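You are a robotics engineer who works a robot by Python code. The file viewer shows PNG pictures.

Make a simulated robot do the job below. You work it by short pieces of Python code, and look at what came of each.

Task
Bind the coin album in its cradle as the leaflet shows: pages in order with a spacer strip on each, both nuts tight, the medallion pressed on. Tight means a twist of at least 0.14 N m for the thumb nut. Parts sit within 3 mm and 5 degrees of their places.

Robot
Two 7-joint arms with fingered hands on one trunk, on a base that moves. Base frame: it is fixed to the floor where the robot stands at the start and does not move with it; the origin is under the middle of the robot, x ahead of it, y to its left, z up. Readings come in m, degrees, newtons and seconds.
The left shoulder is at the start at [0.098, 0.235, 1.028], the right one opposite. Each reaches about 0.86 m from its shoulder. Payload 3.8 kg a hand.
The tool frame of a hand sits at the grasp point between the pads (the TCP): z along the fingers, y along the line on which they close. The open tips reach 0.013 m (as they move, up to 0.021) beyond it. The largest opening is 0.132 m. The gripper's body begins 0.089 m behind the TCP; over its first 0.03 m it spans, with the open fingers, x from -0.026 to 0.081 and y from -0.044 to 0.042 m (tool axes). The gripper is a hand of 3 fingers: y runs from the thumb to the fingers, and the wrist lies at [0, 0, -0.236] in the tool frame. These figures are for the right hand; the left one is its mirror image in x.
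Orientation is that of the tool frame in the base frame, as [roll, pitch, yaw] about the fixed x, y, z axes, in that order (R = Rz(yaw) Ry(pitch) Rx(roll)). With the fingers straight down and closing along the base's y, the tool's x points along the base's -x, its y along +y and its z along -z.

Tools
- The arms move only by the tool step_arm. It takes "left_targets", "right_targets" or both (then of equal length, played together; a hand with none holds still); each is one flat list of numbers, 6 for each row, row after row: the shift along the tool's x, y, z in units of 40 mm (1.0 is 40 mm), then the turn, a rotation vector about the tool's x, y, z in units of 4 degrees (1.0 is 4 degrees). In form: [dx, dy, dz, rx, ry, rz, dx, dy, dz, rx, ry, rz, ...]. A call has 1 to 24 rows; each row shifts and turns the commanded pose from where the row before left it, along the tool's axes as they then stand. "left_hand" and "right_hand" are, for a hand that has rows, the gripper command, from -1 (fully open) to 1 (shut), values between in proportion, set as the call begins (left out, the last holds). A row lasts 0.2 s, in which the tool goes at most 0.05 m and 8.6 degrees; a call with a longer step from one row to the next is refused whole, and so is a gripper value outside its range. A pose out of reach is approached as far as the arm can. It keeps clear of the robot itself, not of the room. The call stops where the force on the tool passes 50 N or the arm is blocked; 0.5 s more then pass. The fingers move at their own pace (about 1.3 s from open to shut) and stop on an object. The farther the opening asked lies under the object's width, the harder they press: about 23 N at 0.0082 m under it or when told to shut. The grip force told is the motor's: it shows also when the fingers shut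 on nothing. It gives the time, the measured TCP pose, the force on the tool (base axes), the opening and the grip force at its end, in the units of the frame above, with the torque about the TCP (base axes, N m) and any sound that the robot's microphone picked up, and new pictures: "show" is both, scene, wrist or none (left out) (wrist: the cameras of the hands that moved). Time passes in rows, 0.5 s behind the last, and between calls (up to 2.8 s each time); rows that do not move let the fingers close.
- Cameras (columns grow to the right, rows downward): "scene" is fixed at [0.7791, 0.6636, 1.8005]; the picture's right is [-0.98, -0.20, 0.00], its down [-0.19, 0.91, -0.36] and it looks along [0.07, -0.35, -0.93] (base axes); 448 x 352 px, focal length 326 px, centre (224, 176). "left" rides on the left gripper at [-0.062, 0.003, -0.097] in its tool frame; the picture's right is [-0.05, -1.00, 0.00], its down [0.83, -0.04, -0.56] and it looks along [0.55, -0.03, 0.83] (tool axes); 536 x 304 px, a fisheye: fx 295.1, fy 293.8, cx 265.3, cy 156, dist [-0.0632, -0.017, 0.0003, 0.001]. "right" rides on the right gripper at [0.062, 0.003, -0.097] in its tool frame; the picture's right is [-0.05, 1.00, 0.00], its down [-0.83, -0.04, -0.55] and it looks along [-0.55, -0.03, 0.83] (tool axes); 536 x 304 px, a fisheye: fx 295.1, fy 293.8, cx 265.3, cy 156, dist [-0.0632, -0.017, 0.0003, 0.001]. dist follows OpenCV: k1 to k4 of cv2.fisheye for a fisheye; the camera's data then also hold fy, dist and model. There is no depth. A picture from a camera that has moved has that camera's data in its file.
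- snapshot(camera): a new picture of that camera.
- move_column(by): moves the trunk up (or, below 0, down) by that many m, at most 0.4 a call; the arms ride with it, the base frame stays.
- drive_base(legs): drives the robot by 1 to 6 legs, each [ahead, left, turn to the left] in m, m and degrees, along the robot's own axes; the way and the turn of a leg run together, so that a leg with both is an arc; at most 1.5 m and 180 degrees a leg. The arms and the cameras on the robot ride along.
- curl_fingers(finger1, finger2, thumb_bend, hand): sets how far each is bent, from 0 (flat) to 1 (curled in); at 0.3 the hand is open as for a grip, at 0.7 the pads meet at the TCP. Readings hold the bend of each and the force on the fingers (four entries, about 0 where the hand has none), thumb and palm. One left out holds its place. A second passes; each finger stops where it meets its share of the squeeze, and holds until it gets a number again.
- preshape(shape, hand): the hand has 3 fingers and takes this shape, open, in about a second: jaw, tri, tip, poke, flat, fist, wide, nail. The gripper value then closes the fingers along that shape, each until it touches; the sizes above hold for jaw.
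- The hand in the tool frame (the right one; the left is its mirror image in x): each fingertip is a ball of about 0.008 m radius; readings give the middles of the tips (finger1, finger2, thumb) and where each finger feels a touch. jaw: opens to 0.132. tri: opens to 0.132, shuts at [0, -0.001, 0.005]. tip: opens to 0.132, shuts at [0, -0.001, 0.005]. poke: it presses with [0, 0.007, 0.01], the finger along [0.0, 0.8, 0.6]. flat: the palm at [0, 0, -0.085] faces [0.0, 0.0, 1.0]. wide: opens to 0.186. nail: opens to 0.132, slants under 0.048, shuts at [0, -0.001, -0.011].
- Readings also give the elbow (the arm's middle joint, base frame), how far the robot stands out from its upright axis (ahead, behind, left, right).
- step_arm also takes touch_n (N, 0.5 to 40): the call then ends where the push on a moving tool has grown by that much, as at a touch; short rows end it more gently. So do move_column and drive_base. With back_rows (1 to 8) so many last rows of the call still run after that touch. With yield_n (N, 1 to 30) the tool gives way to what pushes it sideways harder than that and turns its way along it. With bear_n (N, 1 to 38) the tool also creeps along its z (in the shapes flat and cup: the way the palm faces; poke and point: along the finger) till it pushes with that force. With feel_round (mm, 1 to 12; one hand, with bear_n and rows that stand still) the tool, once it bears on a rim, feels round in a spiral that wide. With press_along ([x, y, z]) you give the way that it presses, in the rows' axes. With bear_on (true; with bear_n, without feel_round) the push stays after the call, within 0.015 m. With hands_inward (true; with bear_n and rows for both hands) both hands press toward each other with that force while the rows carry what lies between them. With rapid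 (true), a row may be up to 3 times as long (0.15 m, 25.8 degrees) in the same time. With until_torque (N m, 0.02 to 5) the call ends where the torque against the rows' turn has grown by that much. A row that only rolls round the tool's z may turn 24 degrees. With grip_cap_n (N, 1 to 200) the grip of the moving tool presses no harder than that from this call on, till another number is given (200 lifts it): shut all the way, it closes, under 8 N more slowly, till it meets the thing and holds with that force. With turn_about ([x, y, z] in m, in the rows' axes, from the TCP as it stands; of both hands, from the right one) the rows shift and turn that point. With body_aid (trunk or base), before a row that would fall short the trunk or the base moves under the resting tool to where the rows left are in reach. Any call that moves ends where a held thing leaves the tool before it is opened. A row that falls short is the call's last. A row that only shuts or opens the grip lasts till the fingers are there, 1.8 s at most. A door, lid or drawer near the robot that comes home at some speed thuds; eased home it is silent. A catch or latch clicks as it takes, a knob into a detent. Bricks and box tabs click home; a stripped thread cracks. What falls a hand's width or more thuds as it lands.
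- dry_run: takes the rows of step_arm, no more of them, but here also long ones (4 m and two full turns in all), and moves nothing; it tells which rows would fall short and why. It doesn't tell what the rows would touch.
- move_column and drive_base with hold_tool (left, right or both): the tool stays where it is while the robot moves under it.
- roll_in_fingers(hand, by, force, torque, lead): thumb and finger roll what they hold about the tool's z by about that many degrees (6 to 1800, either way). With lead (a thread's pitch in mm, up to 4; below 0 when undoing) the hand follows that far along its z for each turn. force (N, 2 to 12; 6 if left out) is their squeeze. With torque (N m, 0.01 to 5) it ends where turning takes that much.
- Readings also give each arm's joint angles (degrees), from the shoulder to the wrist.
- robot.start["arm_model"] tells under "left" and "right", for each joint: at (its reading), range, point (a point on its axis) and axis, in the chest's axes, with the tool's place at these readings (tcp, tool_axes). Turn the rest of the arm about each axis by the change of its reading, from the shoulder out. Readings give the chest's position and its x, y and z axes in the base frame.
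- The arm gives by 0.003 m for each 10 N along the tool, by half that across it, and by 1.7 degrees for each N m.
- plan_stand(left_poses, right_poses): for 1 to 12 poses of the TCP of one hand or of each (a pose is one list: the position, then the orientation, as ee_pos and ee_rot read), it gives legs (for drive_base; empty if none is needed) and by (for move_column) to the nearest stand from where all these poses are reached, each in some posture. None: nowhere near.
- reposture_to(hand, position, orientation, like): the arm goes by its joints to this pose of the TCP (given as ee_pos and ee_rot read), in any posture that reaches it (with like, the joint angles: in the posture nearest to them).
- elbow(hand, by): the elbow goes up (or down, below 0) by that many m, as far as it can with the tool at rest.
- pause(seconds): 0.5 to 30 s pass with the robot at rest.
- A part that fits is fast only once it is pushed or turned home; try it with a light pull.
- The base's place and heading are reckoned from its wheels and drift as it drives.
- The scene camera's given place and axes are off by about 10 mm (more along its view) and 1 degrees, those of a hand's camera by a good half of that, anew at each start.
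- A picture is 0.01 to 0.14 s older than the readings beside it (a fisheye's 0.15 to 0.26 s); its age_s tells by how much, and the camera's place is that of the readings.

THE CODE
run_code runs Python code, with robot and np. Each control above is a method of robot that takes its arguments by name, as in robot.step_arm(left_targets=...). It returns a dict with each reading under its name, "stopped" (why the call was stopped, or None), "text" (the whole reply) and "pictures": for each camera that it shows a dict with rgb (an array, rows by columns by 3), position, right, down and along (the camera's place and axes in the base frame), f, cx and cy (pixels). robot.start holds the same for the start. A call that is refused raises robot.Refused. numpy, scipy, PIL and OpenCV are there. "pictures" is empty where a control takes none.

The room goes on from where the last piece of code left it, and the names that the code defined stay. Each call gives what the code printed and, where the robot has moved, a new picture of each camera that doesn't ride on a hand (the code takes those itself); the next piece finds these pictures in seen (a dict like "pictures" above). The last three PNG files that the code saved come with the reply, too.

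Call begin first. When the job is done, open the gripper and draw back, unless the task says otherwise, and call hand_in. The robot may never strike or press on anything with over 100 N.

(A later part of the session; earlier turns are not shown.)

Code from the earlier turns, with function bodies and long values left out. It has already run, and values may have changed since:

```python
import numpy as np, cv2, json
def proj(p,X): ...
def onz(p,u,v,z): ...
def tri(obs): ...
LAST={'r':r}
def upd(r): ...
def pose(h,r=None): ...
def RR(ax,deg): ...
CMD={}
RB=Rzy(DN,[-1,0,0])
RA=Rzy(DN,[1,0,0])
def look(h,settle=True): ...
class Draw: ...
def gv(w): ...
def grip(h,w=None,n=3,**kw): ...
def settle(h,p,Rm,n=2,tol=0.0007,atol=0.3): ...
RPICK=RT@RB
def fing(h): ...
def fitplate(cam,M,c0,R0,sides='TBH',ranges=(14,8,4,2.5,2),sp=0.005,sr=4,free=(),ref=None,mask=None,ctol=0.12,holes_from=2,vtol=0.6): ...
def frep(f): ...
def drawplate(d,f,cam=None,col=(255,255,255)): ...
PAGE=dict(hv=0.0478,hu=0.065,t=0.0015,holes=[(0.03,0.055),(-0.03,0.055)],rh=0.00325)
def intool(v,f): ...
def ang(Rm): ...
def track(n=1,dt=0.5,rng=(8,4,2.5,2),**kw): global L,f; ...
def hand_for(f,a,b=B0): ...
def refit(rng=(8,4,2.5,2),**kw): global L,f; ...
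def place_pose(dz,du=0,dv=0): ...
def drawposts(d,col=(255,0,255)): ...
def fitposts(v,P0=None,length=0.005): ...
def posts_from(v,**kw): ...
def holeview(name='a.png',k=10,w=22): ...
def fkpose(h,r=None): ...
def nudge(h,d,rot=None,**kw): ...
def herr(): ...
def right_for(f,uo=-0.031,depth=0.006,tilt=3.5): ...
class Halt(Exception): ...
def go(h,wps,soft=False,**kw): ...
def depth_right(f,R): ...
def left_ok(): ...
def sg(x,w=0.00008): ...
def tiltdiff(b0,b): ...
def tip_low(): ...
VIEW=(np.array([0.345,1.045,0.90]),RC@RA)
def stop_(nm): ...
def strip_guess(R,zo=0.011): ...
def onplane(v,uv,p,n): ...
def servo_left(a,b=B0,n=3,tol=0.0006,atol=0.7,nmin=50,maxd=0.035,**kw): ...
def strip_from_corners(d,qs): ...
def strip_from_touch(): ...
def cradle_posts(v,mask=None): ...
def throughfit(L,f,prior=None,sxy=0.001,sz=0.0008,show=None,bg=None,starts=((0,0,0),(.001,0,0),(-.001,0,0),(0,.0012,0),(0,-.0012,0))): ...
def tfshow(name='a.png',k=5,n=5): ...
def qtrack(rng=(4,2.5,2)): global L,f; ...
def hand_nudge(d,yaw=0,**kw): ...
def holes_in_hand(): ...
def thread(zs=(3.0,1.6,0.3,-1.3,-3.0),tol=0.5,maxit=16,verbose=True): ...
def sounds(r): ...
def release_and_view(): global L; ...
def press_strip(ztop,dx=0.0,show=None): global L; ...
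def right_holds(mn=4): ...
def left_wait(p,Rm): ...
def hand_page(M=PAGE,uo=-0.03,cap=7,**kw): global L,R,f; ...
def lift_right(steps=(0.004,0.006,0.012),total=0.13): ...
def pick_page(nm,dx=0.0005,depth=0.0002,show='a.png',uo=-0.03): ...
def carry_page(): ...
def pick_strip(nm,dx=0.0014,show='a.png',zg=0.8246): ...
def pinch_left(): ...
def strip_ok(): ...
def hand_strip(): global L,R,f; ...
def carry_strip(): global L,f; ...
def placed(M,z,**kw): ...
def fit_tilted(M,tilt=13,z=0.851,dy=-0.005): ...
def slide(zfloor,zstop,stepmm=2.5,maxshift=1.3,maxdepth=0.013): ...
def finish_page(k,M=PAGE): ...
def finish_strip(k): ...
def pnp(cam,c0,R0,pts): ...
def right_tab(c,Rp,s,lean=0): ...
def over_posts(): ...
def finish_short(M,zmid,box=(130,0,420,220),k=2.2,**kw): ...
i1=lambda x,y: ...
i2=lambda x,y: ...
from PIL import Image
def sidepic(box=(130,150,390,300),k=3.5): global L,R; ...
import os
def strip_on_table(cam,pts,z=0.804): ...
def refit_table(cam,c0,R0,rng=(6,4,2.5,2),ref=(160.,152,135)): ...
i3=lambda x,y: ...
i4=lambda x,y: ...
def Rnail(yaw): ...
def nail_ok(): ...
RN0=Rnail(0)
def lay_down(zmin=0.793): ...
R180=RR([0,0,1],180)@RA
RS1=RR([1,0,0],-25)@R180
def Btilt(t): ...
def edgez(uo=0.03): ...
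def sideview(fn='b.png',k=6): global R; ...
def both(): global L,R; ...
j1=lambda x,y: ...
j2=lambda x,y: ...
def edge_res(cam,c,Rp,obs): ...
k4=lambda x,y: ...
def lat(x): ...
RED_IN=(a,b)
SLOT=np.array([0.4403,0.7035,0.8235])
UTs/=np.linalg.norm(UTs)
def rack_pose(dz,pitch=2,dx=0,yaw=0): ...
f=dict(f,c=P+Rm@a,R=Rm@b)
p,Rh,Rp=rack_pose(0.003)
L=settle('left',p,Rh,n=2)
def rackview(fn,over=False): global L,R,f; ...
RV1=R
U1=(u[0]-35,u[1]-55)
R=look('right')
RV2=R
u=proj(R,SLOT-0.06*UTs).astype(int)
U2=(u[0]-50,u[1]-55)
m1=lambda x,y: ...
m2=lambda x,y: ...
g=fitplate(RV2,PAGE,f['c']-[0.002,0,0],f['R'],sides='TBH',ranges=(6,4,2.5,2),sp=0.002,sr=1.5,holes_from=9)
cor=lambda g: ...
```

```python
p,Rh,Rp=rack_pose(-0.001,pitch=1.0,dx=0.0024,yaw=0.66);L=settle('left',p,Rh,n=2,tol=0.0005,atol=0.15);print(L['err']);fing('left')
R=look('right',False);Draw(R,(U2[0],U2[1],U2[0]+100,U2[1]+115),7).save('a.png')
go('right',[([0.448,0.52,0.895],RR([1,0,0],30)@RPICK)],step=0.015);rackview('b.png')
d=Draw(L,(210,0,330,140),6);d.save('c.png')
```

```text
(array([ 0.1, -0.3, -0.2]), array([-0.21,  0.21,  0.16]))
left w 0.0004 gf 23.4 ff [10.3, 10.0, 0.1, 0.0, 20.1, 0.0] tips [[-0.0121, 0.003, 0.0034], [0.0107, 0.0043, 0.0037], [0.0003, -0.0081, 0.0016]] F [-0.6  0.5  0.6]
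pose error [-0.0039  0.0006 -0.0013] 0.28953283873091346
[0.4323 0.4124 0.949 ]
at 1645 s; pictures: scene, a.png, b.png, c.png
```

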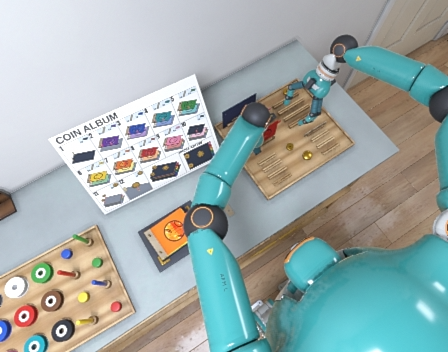

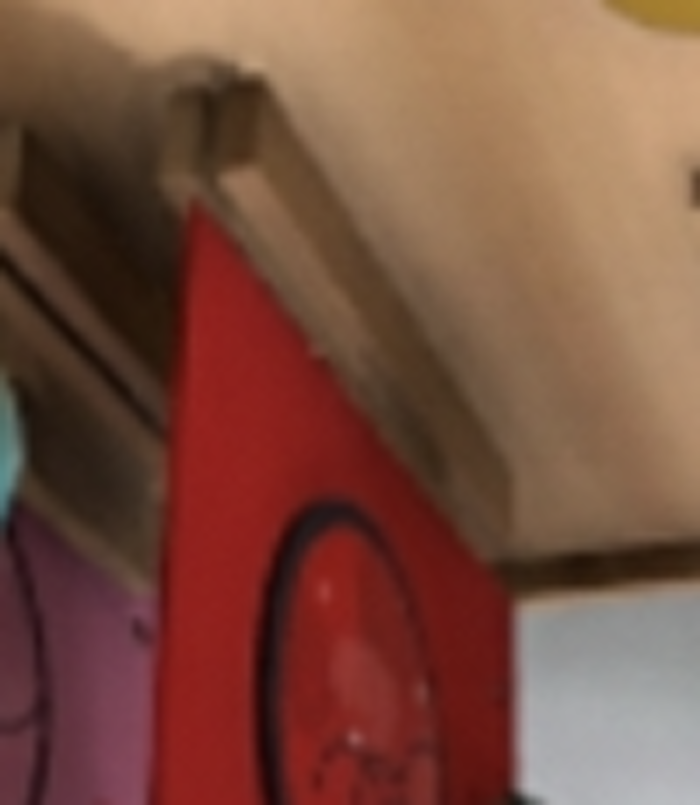

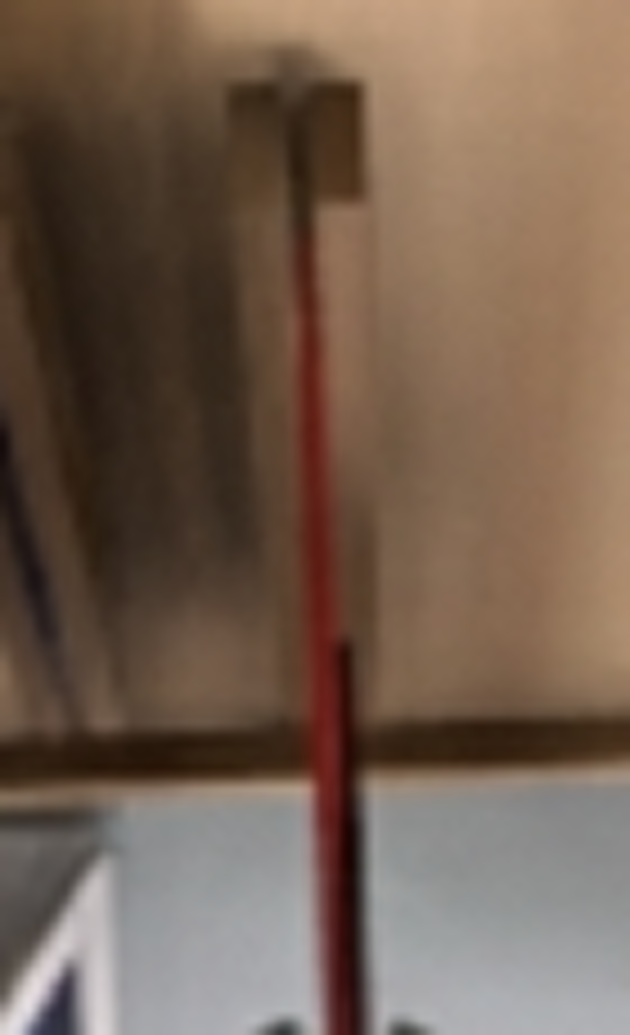

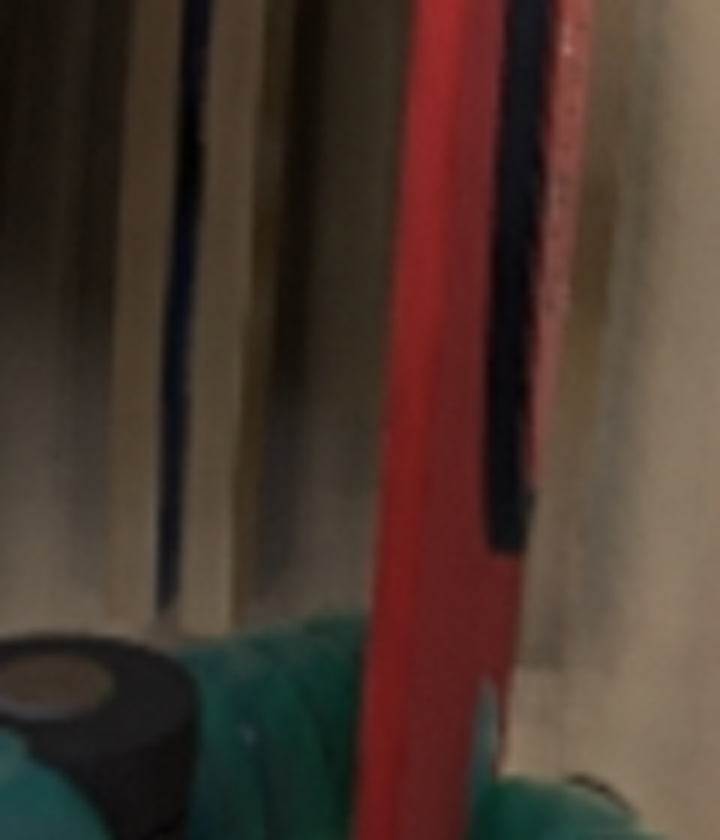

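```python
z0=L['tool'][0][2]
r=nudge('left',[0,0,-0.009],step=0.002,touch_n=2,soft=True);rackview('a.png');print(L['tool'][0][2]-z0);fing('left')
```

```text
[0.4322 0.4124 0.949 ]
-0.009389234577130035
left w 0.0004 gf 22.8 ff [10.2, 10.1, 0.1, 0.1, 20.3, 0.0] tips [[-0.0121, 0.003, 0.0034], [0.0107, 0.0043, 0.0037], [0.0003, -0.0081, 0.0016]] F [ 0.7 -0.7 -0.3]
at 1647 s; pictures: scene, a.png
```

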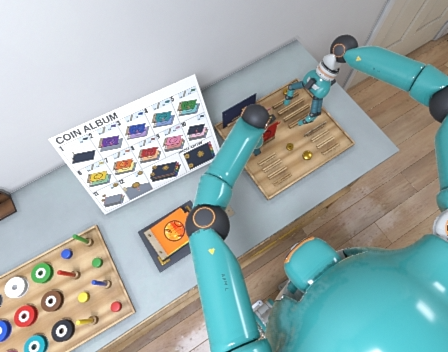

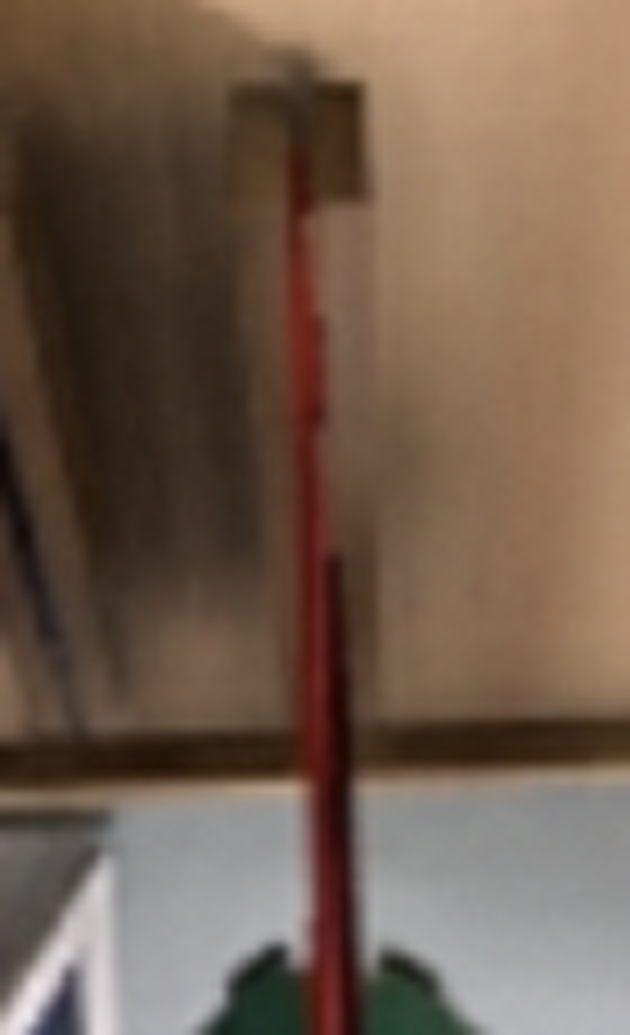

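```python
r=nudge('left',[0,0,-0.008],step=0.002,touch_n=1.5,soft=True);print(pose('left')[0][2]-z0);fing('left')
grip('left',0.006,n=3);grip('left',0.022,n=4);rackview('a.png')
CMD['left']=L['tool'];nudge('left',[0,0,0.03],step=0.006,touch_n=2);nudge('left',[0,0.0,0.06],step=0.015);rackview('b.png')
go('left',[([0.38,0.88,0.99],RA),([0.345,1.045,0.94],VIEW[1]),VIEW],grip=gv(0.118));L=look('left');Draw(L,(0,0,536,304),2).save('c.png')
```

```text
STOPPED stopped in row 5 (left hand): the force on the tool changed by as much as was asked; the commanded pose now lies on the row's line, as far along as the tool got
-0.015702261812701956
left w 0.0004 gf 23.1 ff [10.5, 10.4, 0.1, 0.1, 20.8, 0.0] tips [[-0.0121, 0.003, 0.0034], [0.0107, 0.0043, 0.0037], [0.0003, -0.0081, 0.0016]] F [-0.1 -0.6  0.9]
[0.4324 0.4124 0.9491]
pose error [ 0.0022  0.0013 -0.0017] 0.12818430430321928
[0.4328 0.4123 0.9491]
at 1659 s; pictures: scene, a.png, b.png, c.png
```

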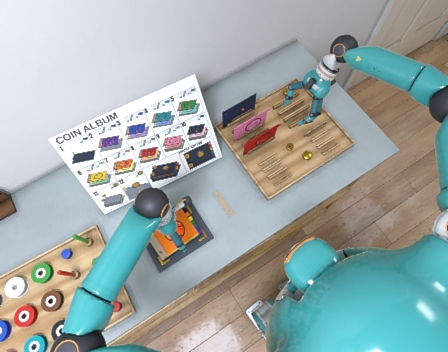

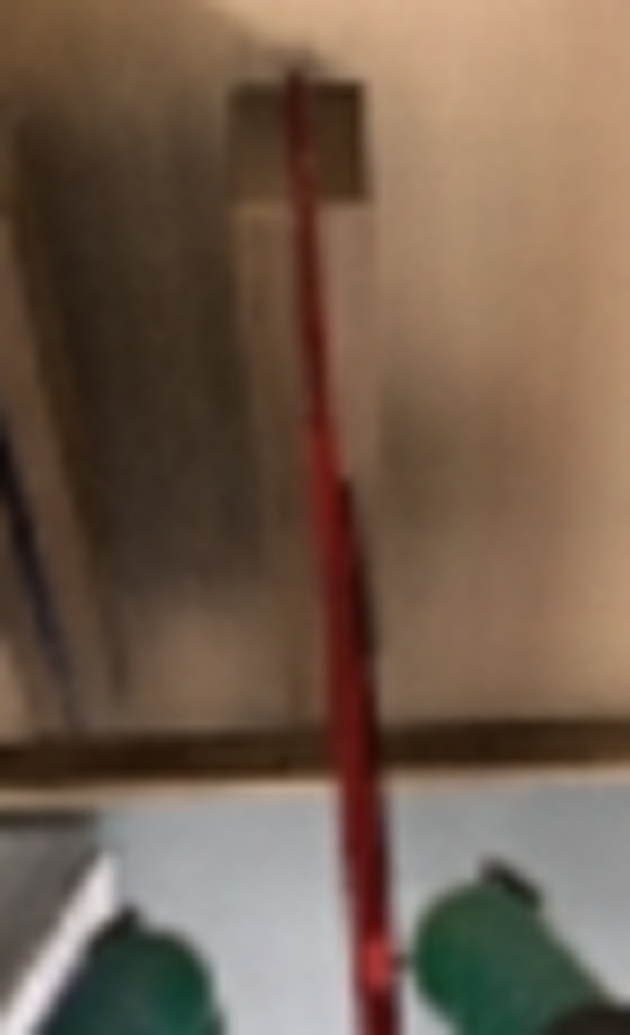

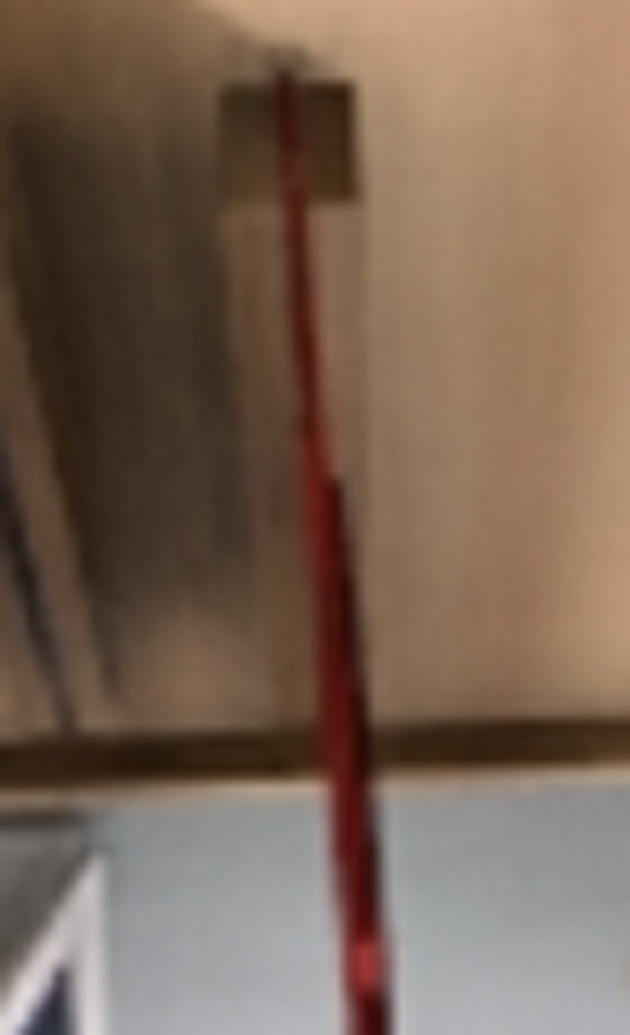

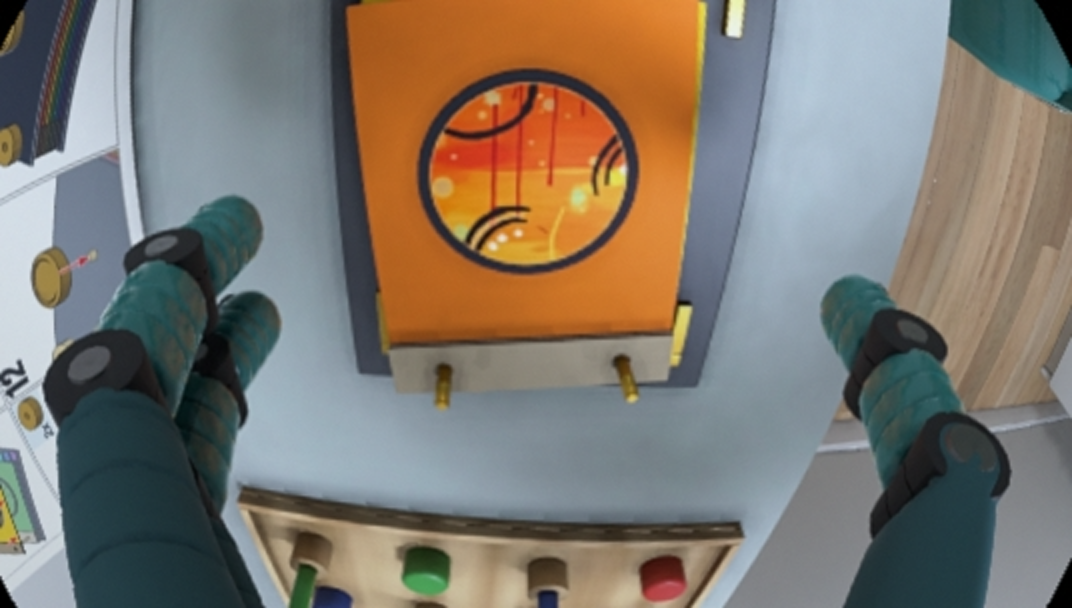

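```python
T1=L
go('left',[([0.345,1.06,0.92],RN0),([0.345,1.08,0.92],R180),([0.346,1.11,0.89],RS1),([0.346,1.105,0.855],RS1)],step=0.025,grip=gv(0.13));L=look('left');VS=L
Draw(L,(70,0,470,200),2.7).save('a.png')
go('right',[([0.40,0.50,1.02],RPICK),([0.33,0.74,1.0],RR([1,0,0],20)@RB),([0.345,0.90,0.875],RR([1,0,0],40)@RB)],grip=gv(0.125));R=look('right');VF=R
u=proj(R,np.array([0.346,0.99,0.822])).astype(int);Draw(R,(u[0]-110,u[1]-55,u[0]+110,u[1]+65),5).save('b.png')
```

```text
pose error [ 0.0011 -0.0015 -0.0026] 0.31622772989364795
at 1672 s; pictures: scene, a.png, b.png
```

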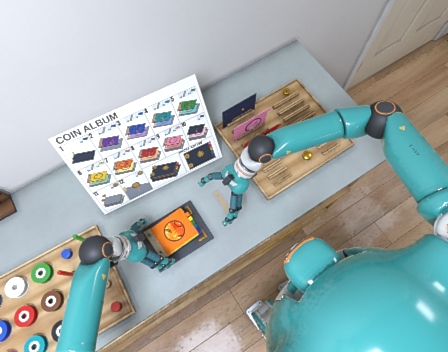

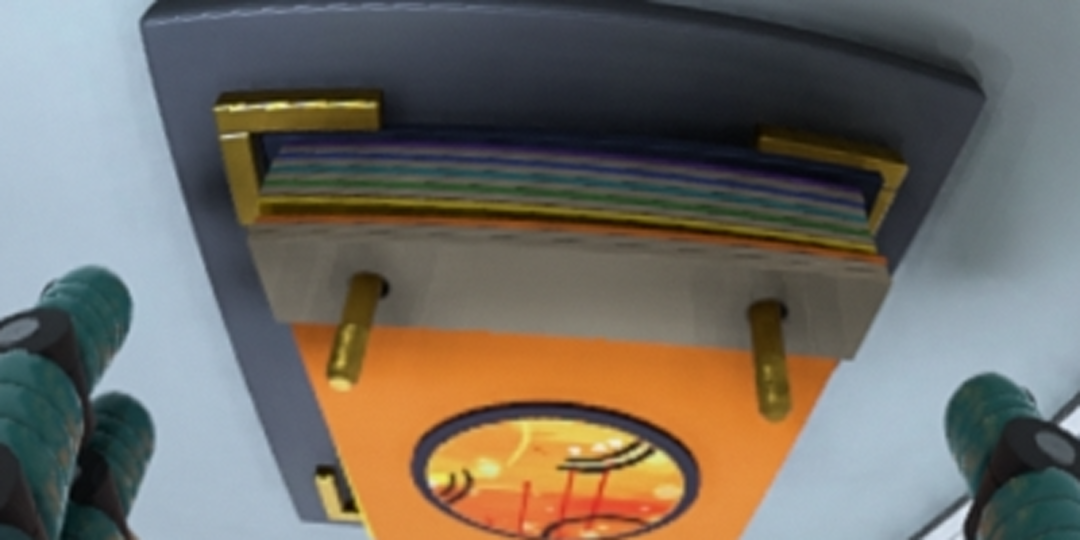

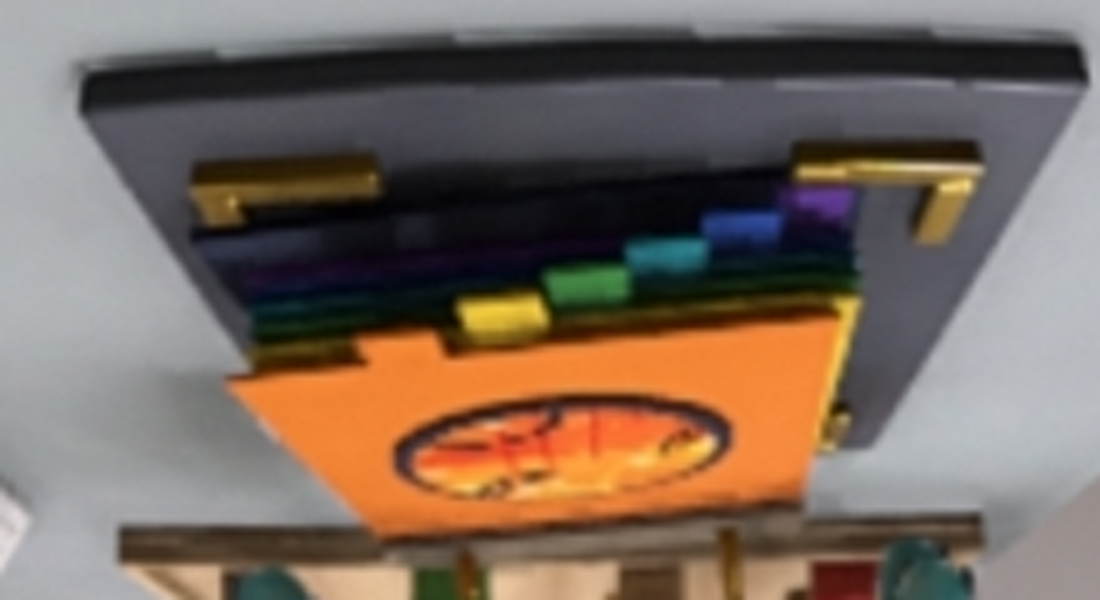

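```python
print('orange far fore',onz(T1,348/2,10/2,0.835),'cover far fore corner',onz(VF,u[0]-110+192/5,u[1]-55+240/5,0.8175))
go('left',[([0.346,1.11,0.90],RS1),([0.345,1.08,0.93],R180),([0.345,1.06,0.93],RN0),([0.349,1.03,0.92],VIEW[1])],grip=gv(0.128))
go('right',[([0.345,0.875,0.875],RR([1,0,0],42)@RB)])
pp=np.array([0.348,1.028,0.8245]);go('left',[(pp+[0,0,0.03],VIEW[1])]);L=settle('left',pp+[0,0,0.02],VIEW[1],n=1)
r=go('left',[(pp,VIEW[1])],step=0.004,touch_n=2,soft=True);L=look('left');P,Rm=L['tool'];print([(P+Rm@t).round(4).tolist() for t in L['tips']]);fing('left')
def foreview(fn='b.png'):
    global R
    R=look('right',False);u=proj(R,np.array([0.346,0.99,0.822])).astype(int);Draw(R,(u[0]-110,u[1]-50,u[0]+110,u[1]+60),5).save(fn)
foreview();Draw(L,(0,0,536,304),2).save('a.png')
```

```text
orange far fore [0.3996 0.9925 0.835 ] cover far fore corner [0.4007 0.9788 0.8175]
[[0.4181, 1.0138, 0.8215], [0.419, 1.0383, 0.8213], [0.2736, 1.0297, 0.8217]]
left w 0.1277 gf 0.0 ff [0.0, 0.0, 0.0, 0.0, 0.0, 0.1] tips [[-0.0127, 0.0716, 0.0047], [0.0118, 0.0719, 0.005], [-0.0001, -0.0732, 0.0037]] F [1.1 0.4 0.1]
at 1684 s; pictures: scene, b.png, a.png
```

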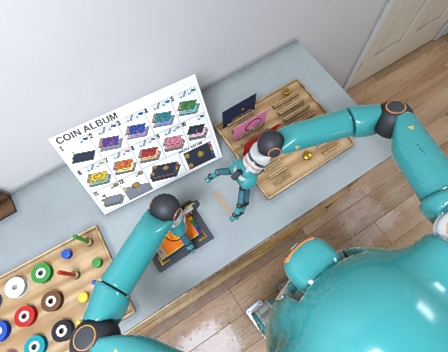

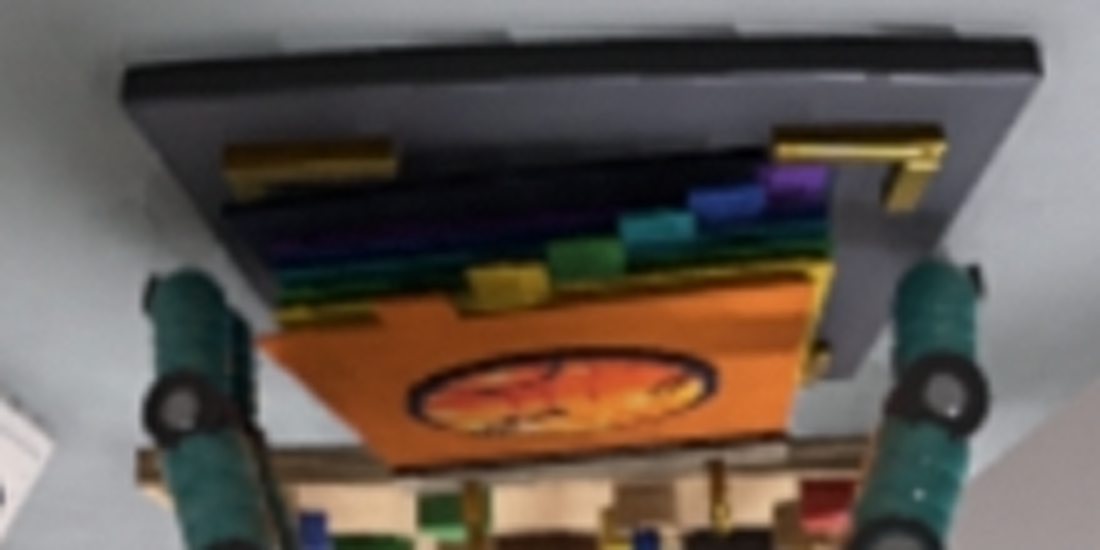

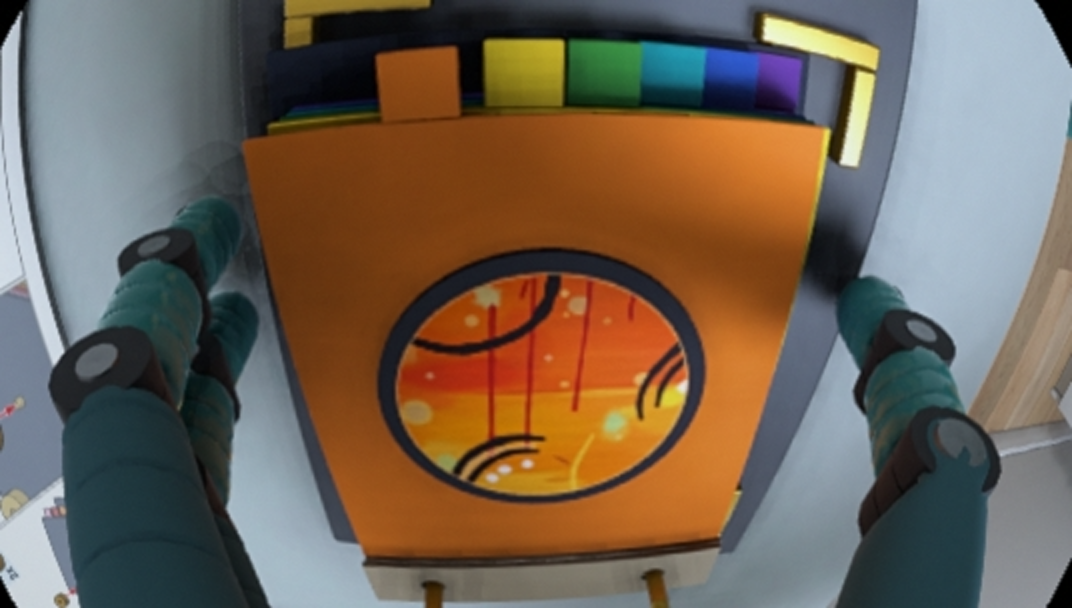

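```python
CMD['left']=L['tool'];nudge('left',[0,0,-0.003],touch_n=2,soft=True);ims=[]
for dx in(-0.008,-0.004):
    r=nudge('left',[dx,0,0],step=0.002,touch_n=3.5,soft=True);L=look('left');P,Rm=L['tool'];print([(P+Rm@t).round(4).tolist() for t in L['tips']],LAST['r'].get('left_touch'),sounds(r));fing('left')
    foreview('t.png');ims.append(np.array(Image.open('t.png').convert('RGB')))
    if r['stopped']: break
Image.fromarray(np.vstack(ims)).save('b.png');os.remove('t.png');Draw(L,(0,0,536,304),2).save('a.png')
```

```text
[[0.4114, 1.0139, 0.8182], [0.4123, 1.0384, 0.818], [0.2669, 1.0298, 0.8183]] None []
left w 0.1277 gf 0.0 ff [0.1, 0.0, 0.0, 0.1, 0.0, 0.0] tips [[-0.0127, 0.0716, 0.0047], [0.0118, 0.0719, 0.005], [-0.0001, -0.0732, 0.0037]] F [ 0.7  0.4 -0.8]
[[0.4097, 1.0151, 0.818], [0.4097, 1.0381, 0.8172], [0.2644, 1.0295, 0.8176]] [[-0.0123, 0.0654, 0.0059], None, None] []
left w 0.128 gf 0.1 ff [0.6, 0.1, 0.0, 0.0, 0.1, 0.0] tips [[-0.0112, 0.0724, 0.0042], [0.0118, 0.0719, 0.005], [-0.0001, -0.0732, 0.0037]] F [ 1.1  0.4 -0.1]
at 1688 s; pictures: scene, b.png, a.png
```

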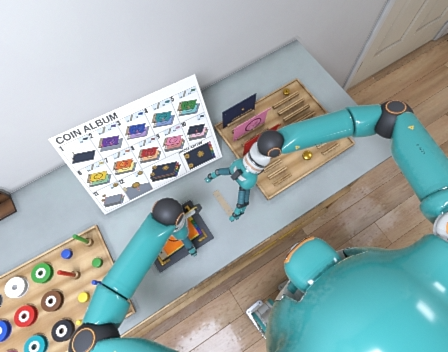

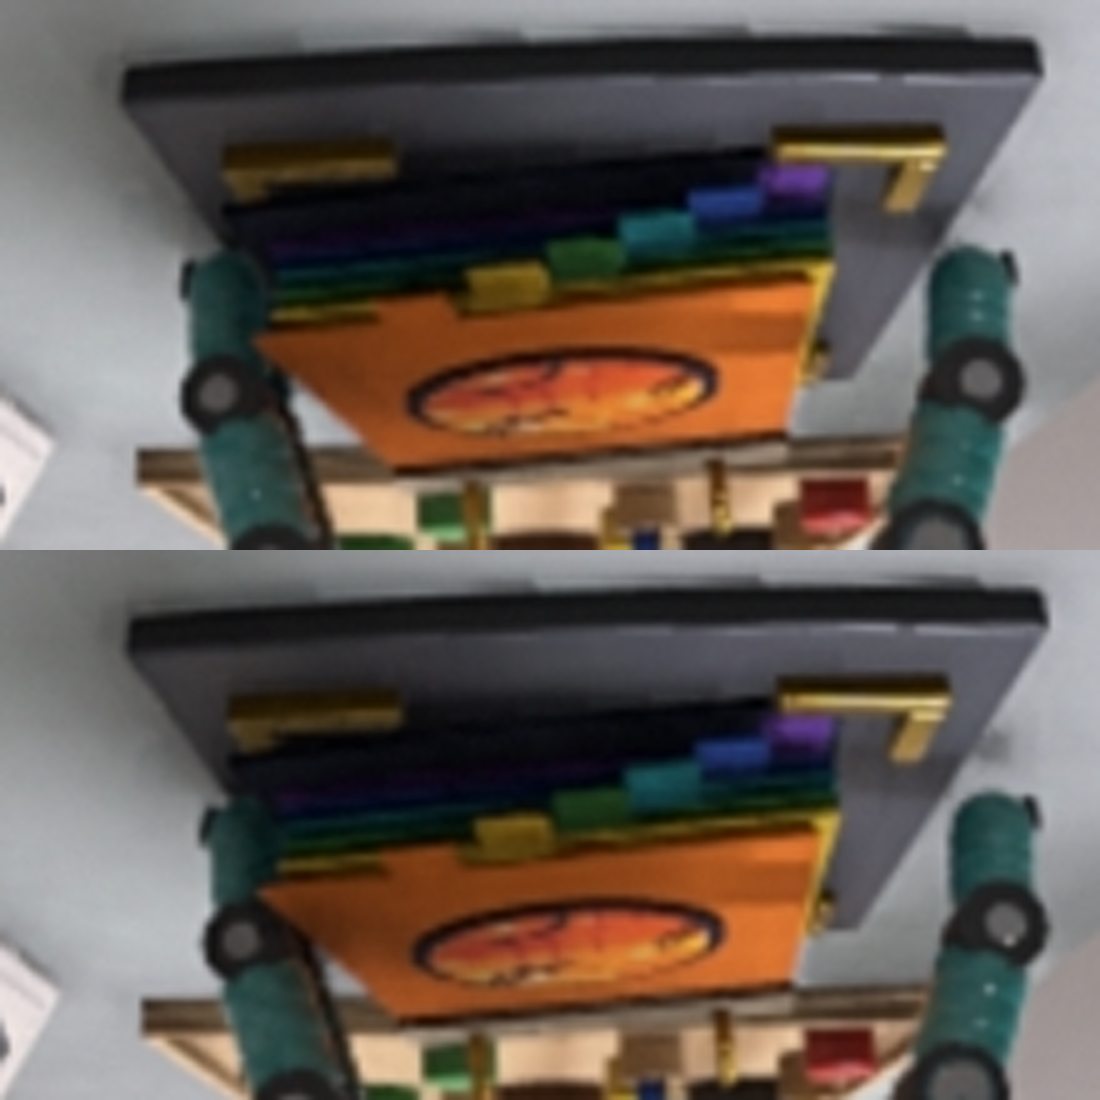

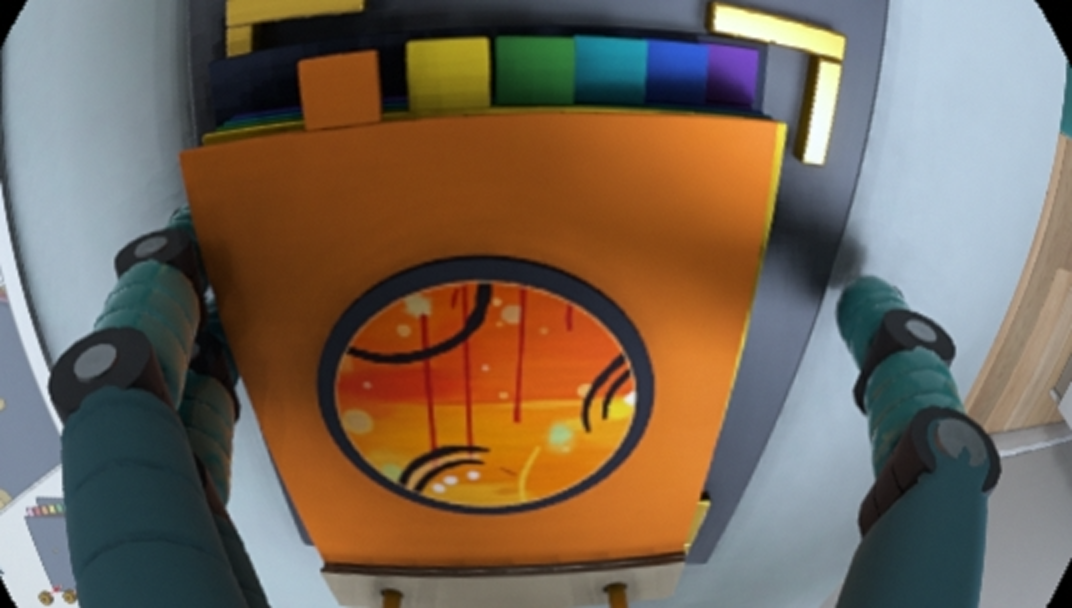

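```python
ims=[]
for dx in(-0.004,-0.004):
    r=nudge('left',[dx,0,0],step=0.002,touch_n=3.5,soft=True);L=look('left');P,Rm=L['tool'];print([(P+Rm@t).round(4).tolist() for t in L['tips']],LAST['r'].get('left_touch'),sounds(r));fing('left')
    foreview('t.png');ims.append(np.array(Image.open('t.png').convert('RGB')))
    if r['stopped']: break
Image.fromarray(np.vstack(ims)).save('b.png');os.remove('t.png');Draw(L,(0,0,536,304),2).save('a.png')
```

```text
[[0.4047, 1.0148, 0.818], [0.4047, 1.0378, 0.8172], [0.2594, 1.0294, 0.8176]] [[-0.012, 0.067, 0.0054], None, None] []
left w 0.1273 gf 0.0 ff [1.2, 0.2, 0.0, 0.1, 0.0, 0.1] tips [[-0.0112, 0.0724, 0.0042], [0.0118, 0.0719, 0.005], [-0.0001, -0.0732, 0.0037]] F [1.6 0.  0.1]
[[0.4006, 1.0144, 0.8161], [0.4027, 1.0373, 0.8181], [0.2563, 1.0289, 0.8179]] [[-0.0119, 0.065, 0.0055], [0.0126, 0.065, 0.0063], None] []
left w 0.1279 gf 0.1 ff [1.5, 0.3, 0.0, 0.1, 0.0, 0.0] tips [[-0.0111, 0.0714, 0.0065], [0.0119, 0.0729, 0.0046], [-0.0001, -0.0732, 0.0037]] F [ 1.1 -1.5 -0.4]
at 1691 s; pictures: scene, b.png, a.png
```

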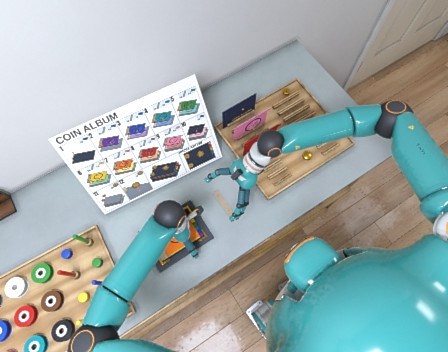

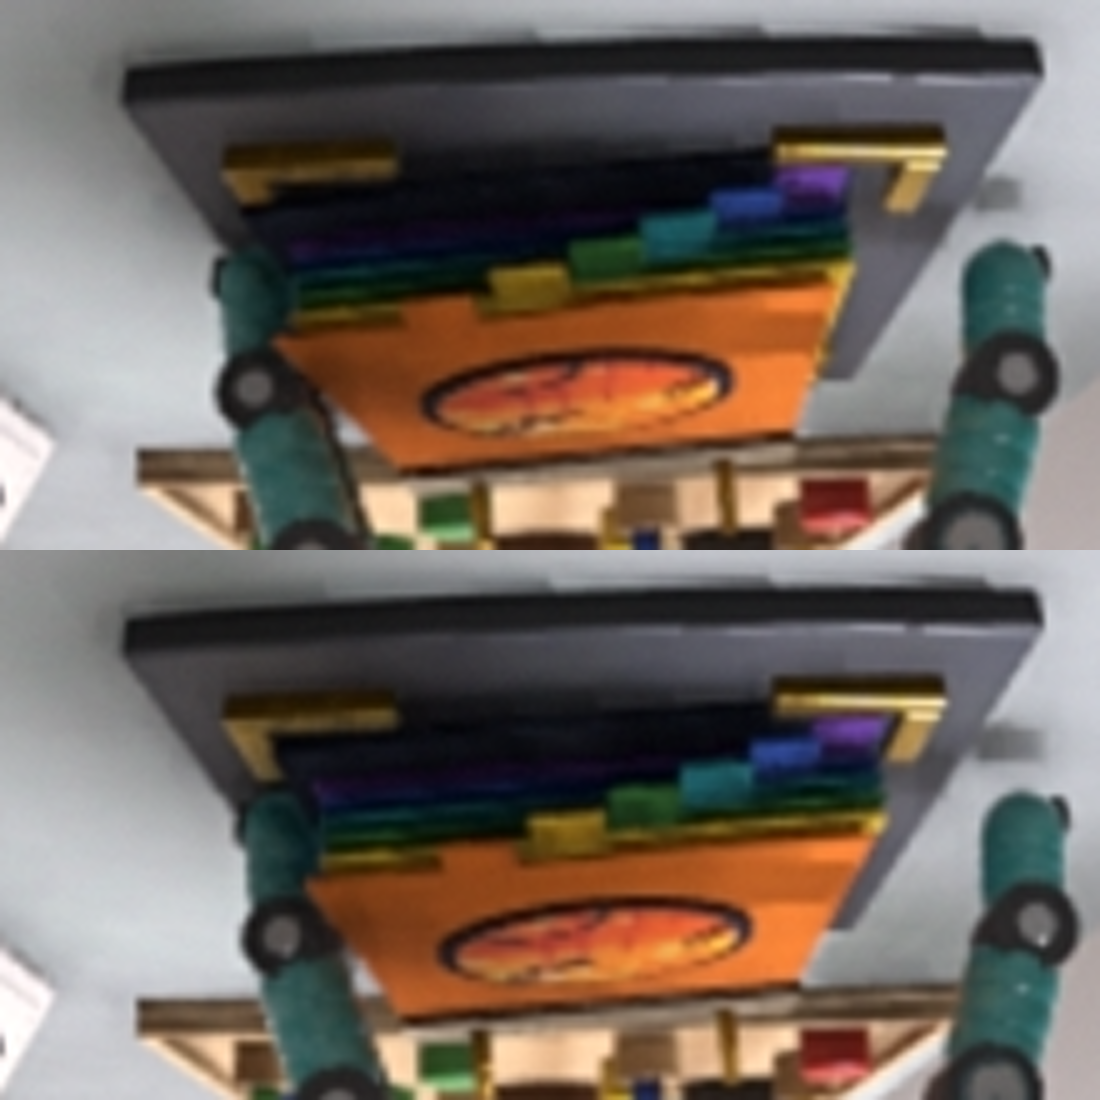

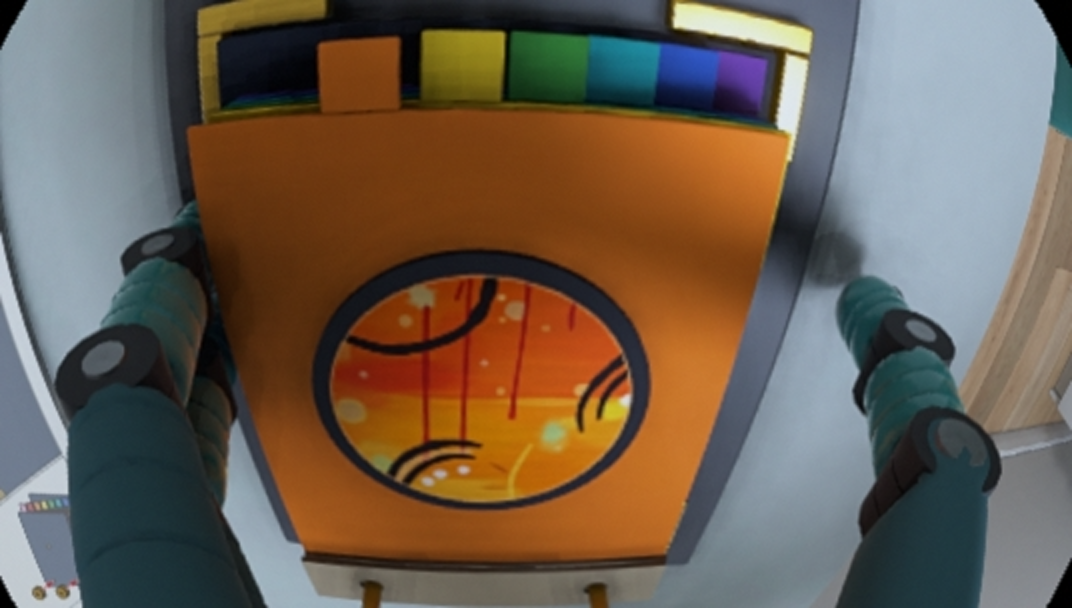

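```python
CMD['left']=L['tool'];nudge('left',[0.012,0,0.001],step=0.004);nudge('left',[0,0,0.08],step=0.015);upd(robot.pause(seconds=0.5));foreview('b.png')
go('right',[([0.34,0.80,0.95],RR([1,0,0],30)@RB),([0.36,0.66,1.03],RPICK)])
def spineview(fn='a.png',z=0.855):
    global L
    go('left',[([0.345,1.07,0.925],RN0),([0.345,1.08,0.925],R180),([0.346,1.11,z+0.03],RS1),([0.346,1.105,z],RS1)],step=0.03,ang=8,grip=gv(0.13));L=look('left')
    Draw(L,(70,0,470,200),2.7).save(fn)
def spine_back():
    global L
    go('left',[([0.346,1.11,0.90],RS1),([0.345,1.08,0.925],R180),([0.345,1.06,0.925],RN0),VIEW],step=0.03,ang=8);L=look('left')
spineview()
```

```text
pose error [-0.005  -0.0001  0.0001] 0.6708197802175377
at 1704 s; pictures: scene, b.png, a.png
```

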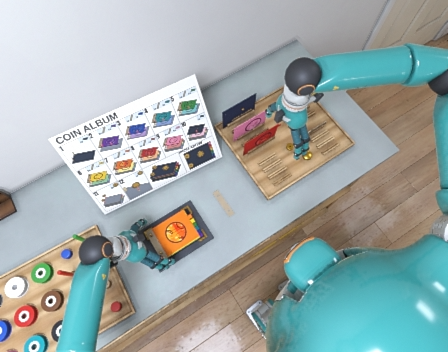

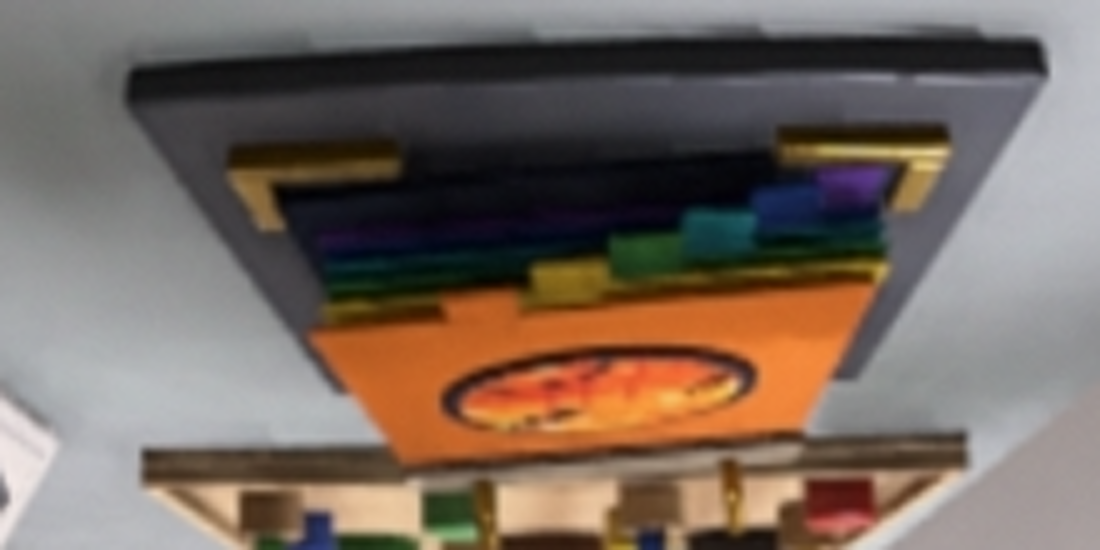

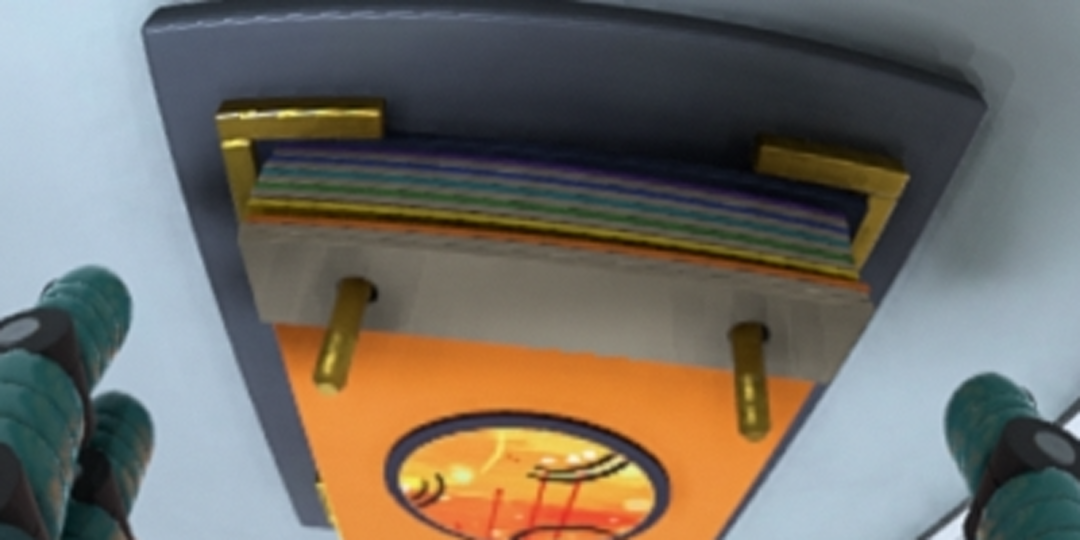

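```python
Draw(L,(330,30,430,120),9).save('a.png');VS2=L
go('left',[([0.346,1.11,0.89],RS1),([0.385,1.075,0.885],R180)],step=0.02);L=look('left');VS3=L;u=proj(L,np.array([0.39,1.115,0.815])).astype(int);print(u,L['position'])
Draw(L,(0,0,536,304),2).save('b.png');Draw(L,(u[0]-50,u[1]-40,u[0]+50,u[1]+50),9).save('c.png')
```

```text
[290  26] [0.3748 1.1348 0.9766]
Traceback (most recent call last):
  File "code181", line 4, in <module>
    Draw(L,(0,0,536,304),2).save('b.png');Draw(L,(u[0]-50,u[1]-40,u[0]+50,u[1]+50),9).save('c.png')
                                          ~~~~^^^^^^^^^^^^^^^^^^^^^^^^^^^^^^^^^^^^^^^
  File "code20", line 18, in __init__
    s.im=np.ascontiguousarray(cv2.resize(v['rgb'][y0:y1,x0:x1],None,fx=k,fy=k,interpolation=cv2.INTER_CUBIC))
                              ~~~~~~~~~~^^^^^^^^^^^^^^^^^^^^^^^^^^^^^^^^^^^^^^^^^^^^^^^^^^^^^^^^^^^^^^^^^^^^
cv2.error: OpenCV(4.12.0) /io/opencv/modules/imgproc/src/resize.cpp:4208: error: (-215:Assertion failed) !ssize.empty() in function 'resize'
at 1706 s; pictures: scene, a.png, b.png
```

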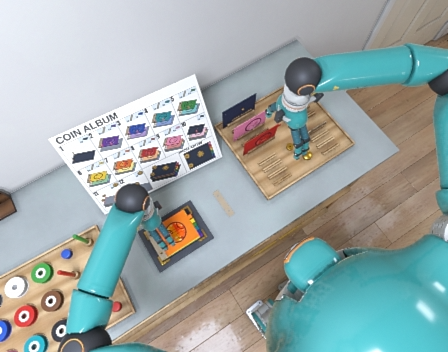

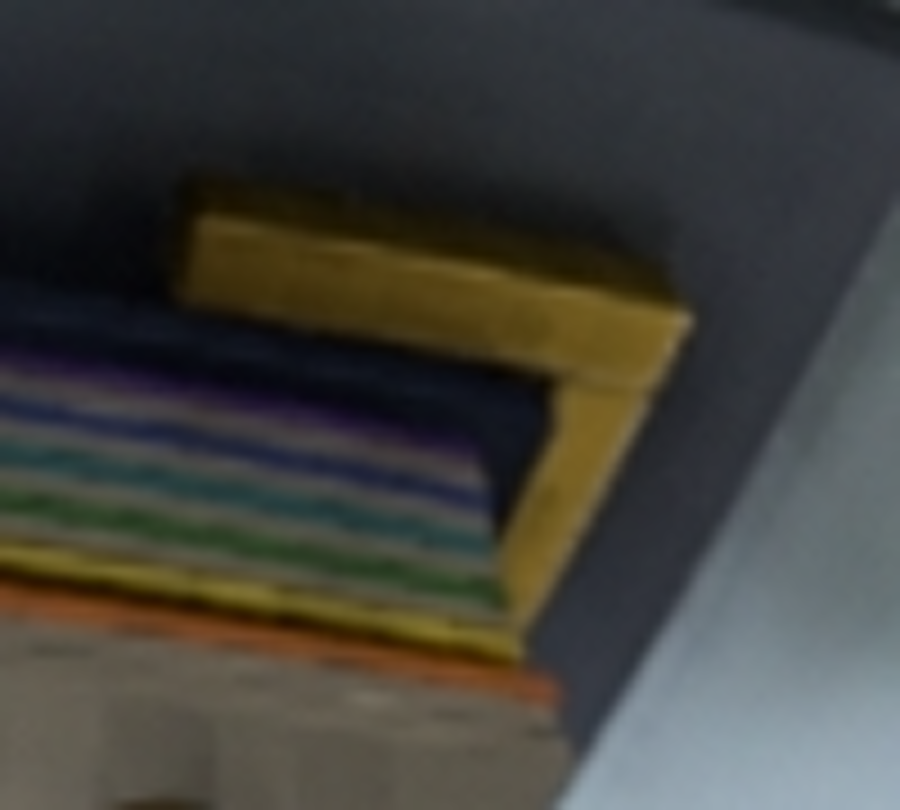

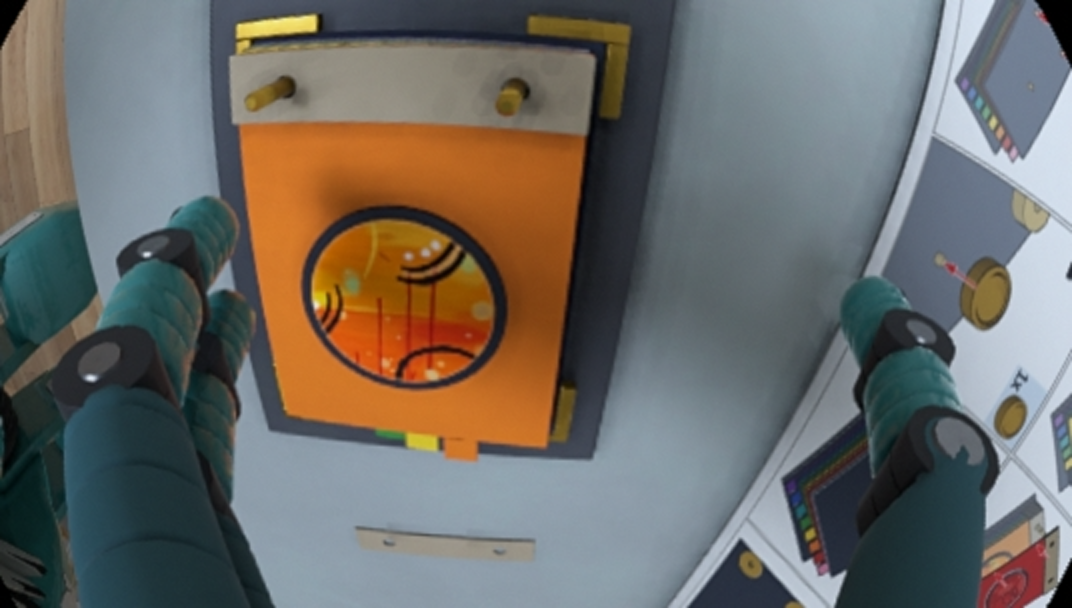

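```python
def thumb_to(p,Rm=None,**kw):
    Rm=R180 if Rm is None else Rm
    return go('left',[(np.array(p)-Rm@np.array(LAST['r']['left_fingertips'][2]),Rm)],**kw)
def thumb_at(): P,Rm=L['tool'];return P+Rm@L['tips'][2]
thumb_to([0.415,1.075,0.86],step=0.02);L=look('left');CMD['left']=L['tool']
thumb_to([0.415,1.075,0.8185],step=0.008,touch_n=2.5,soft=True);L=look('left');CMD['left']=L['tool'];print(thumb_at())
r=thumb_to([0.4025,1.075,0.8185],step=0.002,touch_n=3,soft=True);L=look('left');print(thumb_at(),LAST['r'].get('left_touch'),sounds(r));fing('left')
Draw(L,(0,0,536,304),2).save('a.png')
```

```text
[0.4145 1.0749 0.8173]
[0.4037 1.0751 0.8175] None []
left w 0.1299 gf 0.1 ff [0.0, 0.1, 0.0, 0.0, 0.3, 0.1] tips [[-0.0109, 0.0733, 0.005], [0.0114, 0.0734, 0.0048], [0.0007, -0.0741, 0.0042]] F [ 0.6 -0.3 -0.1]
at 1713 s; pictures: scene, a.png
```

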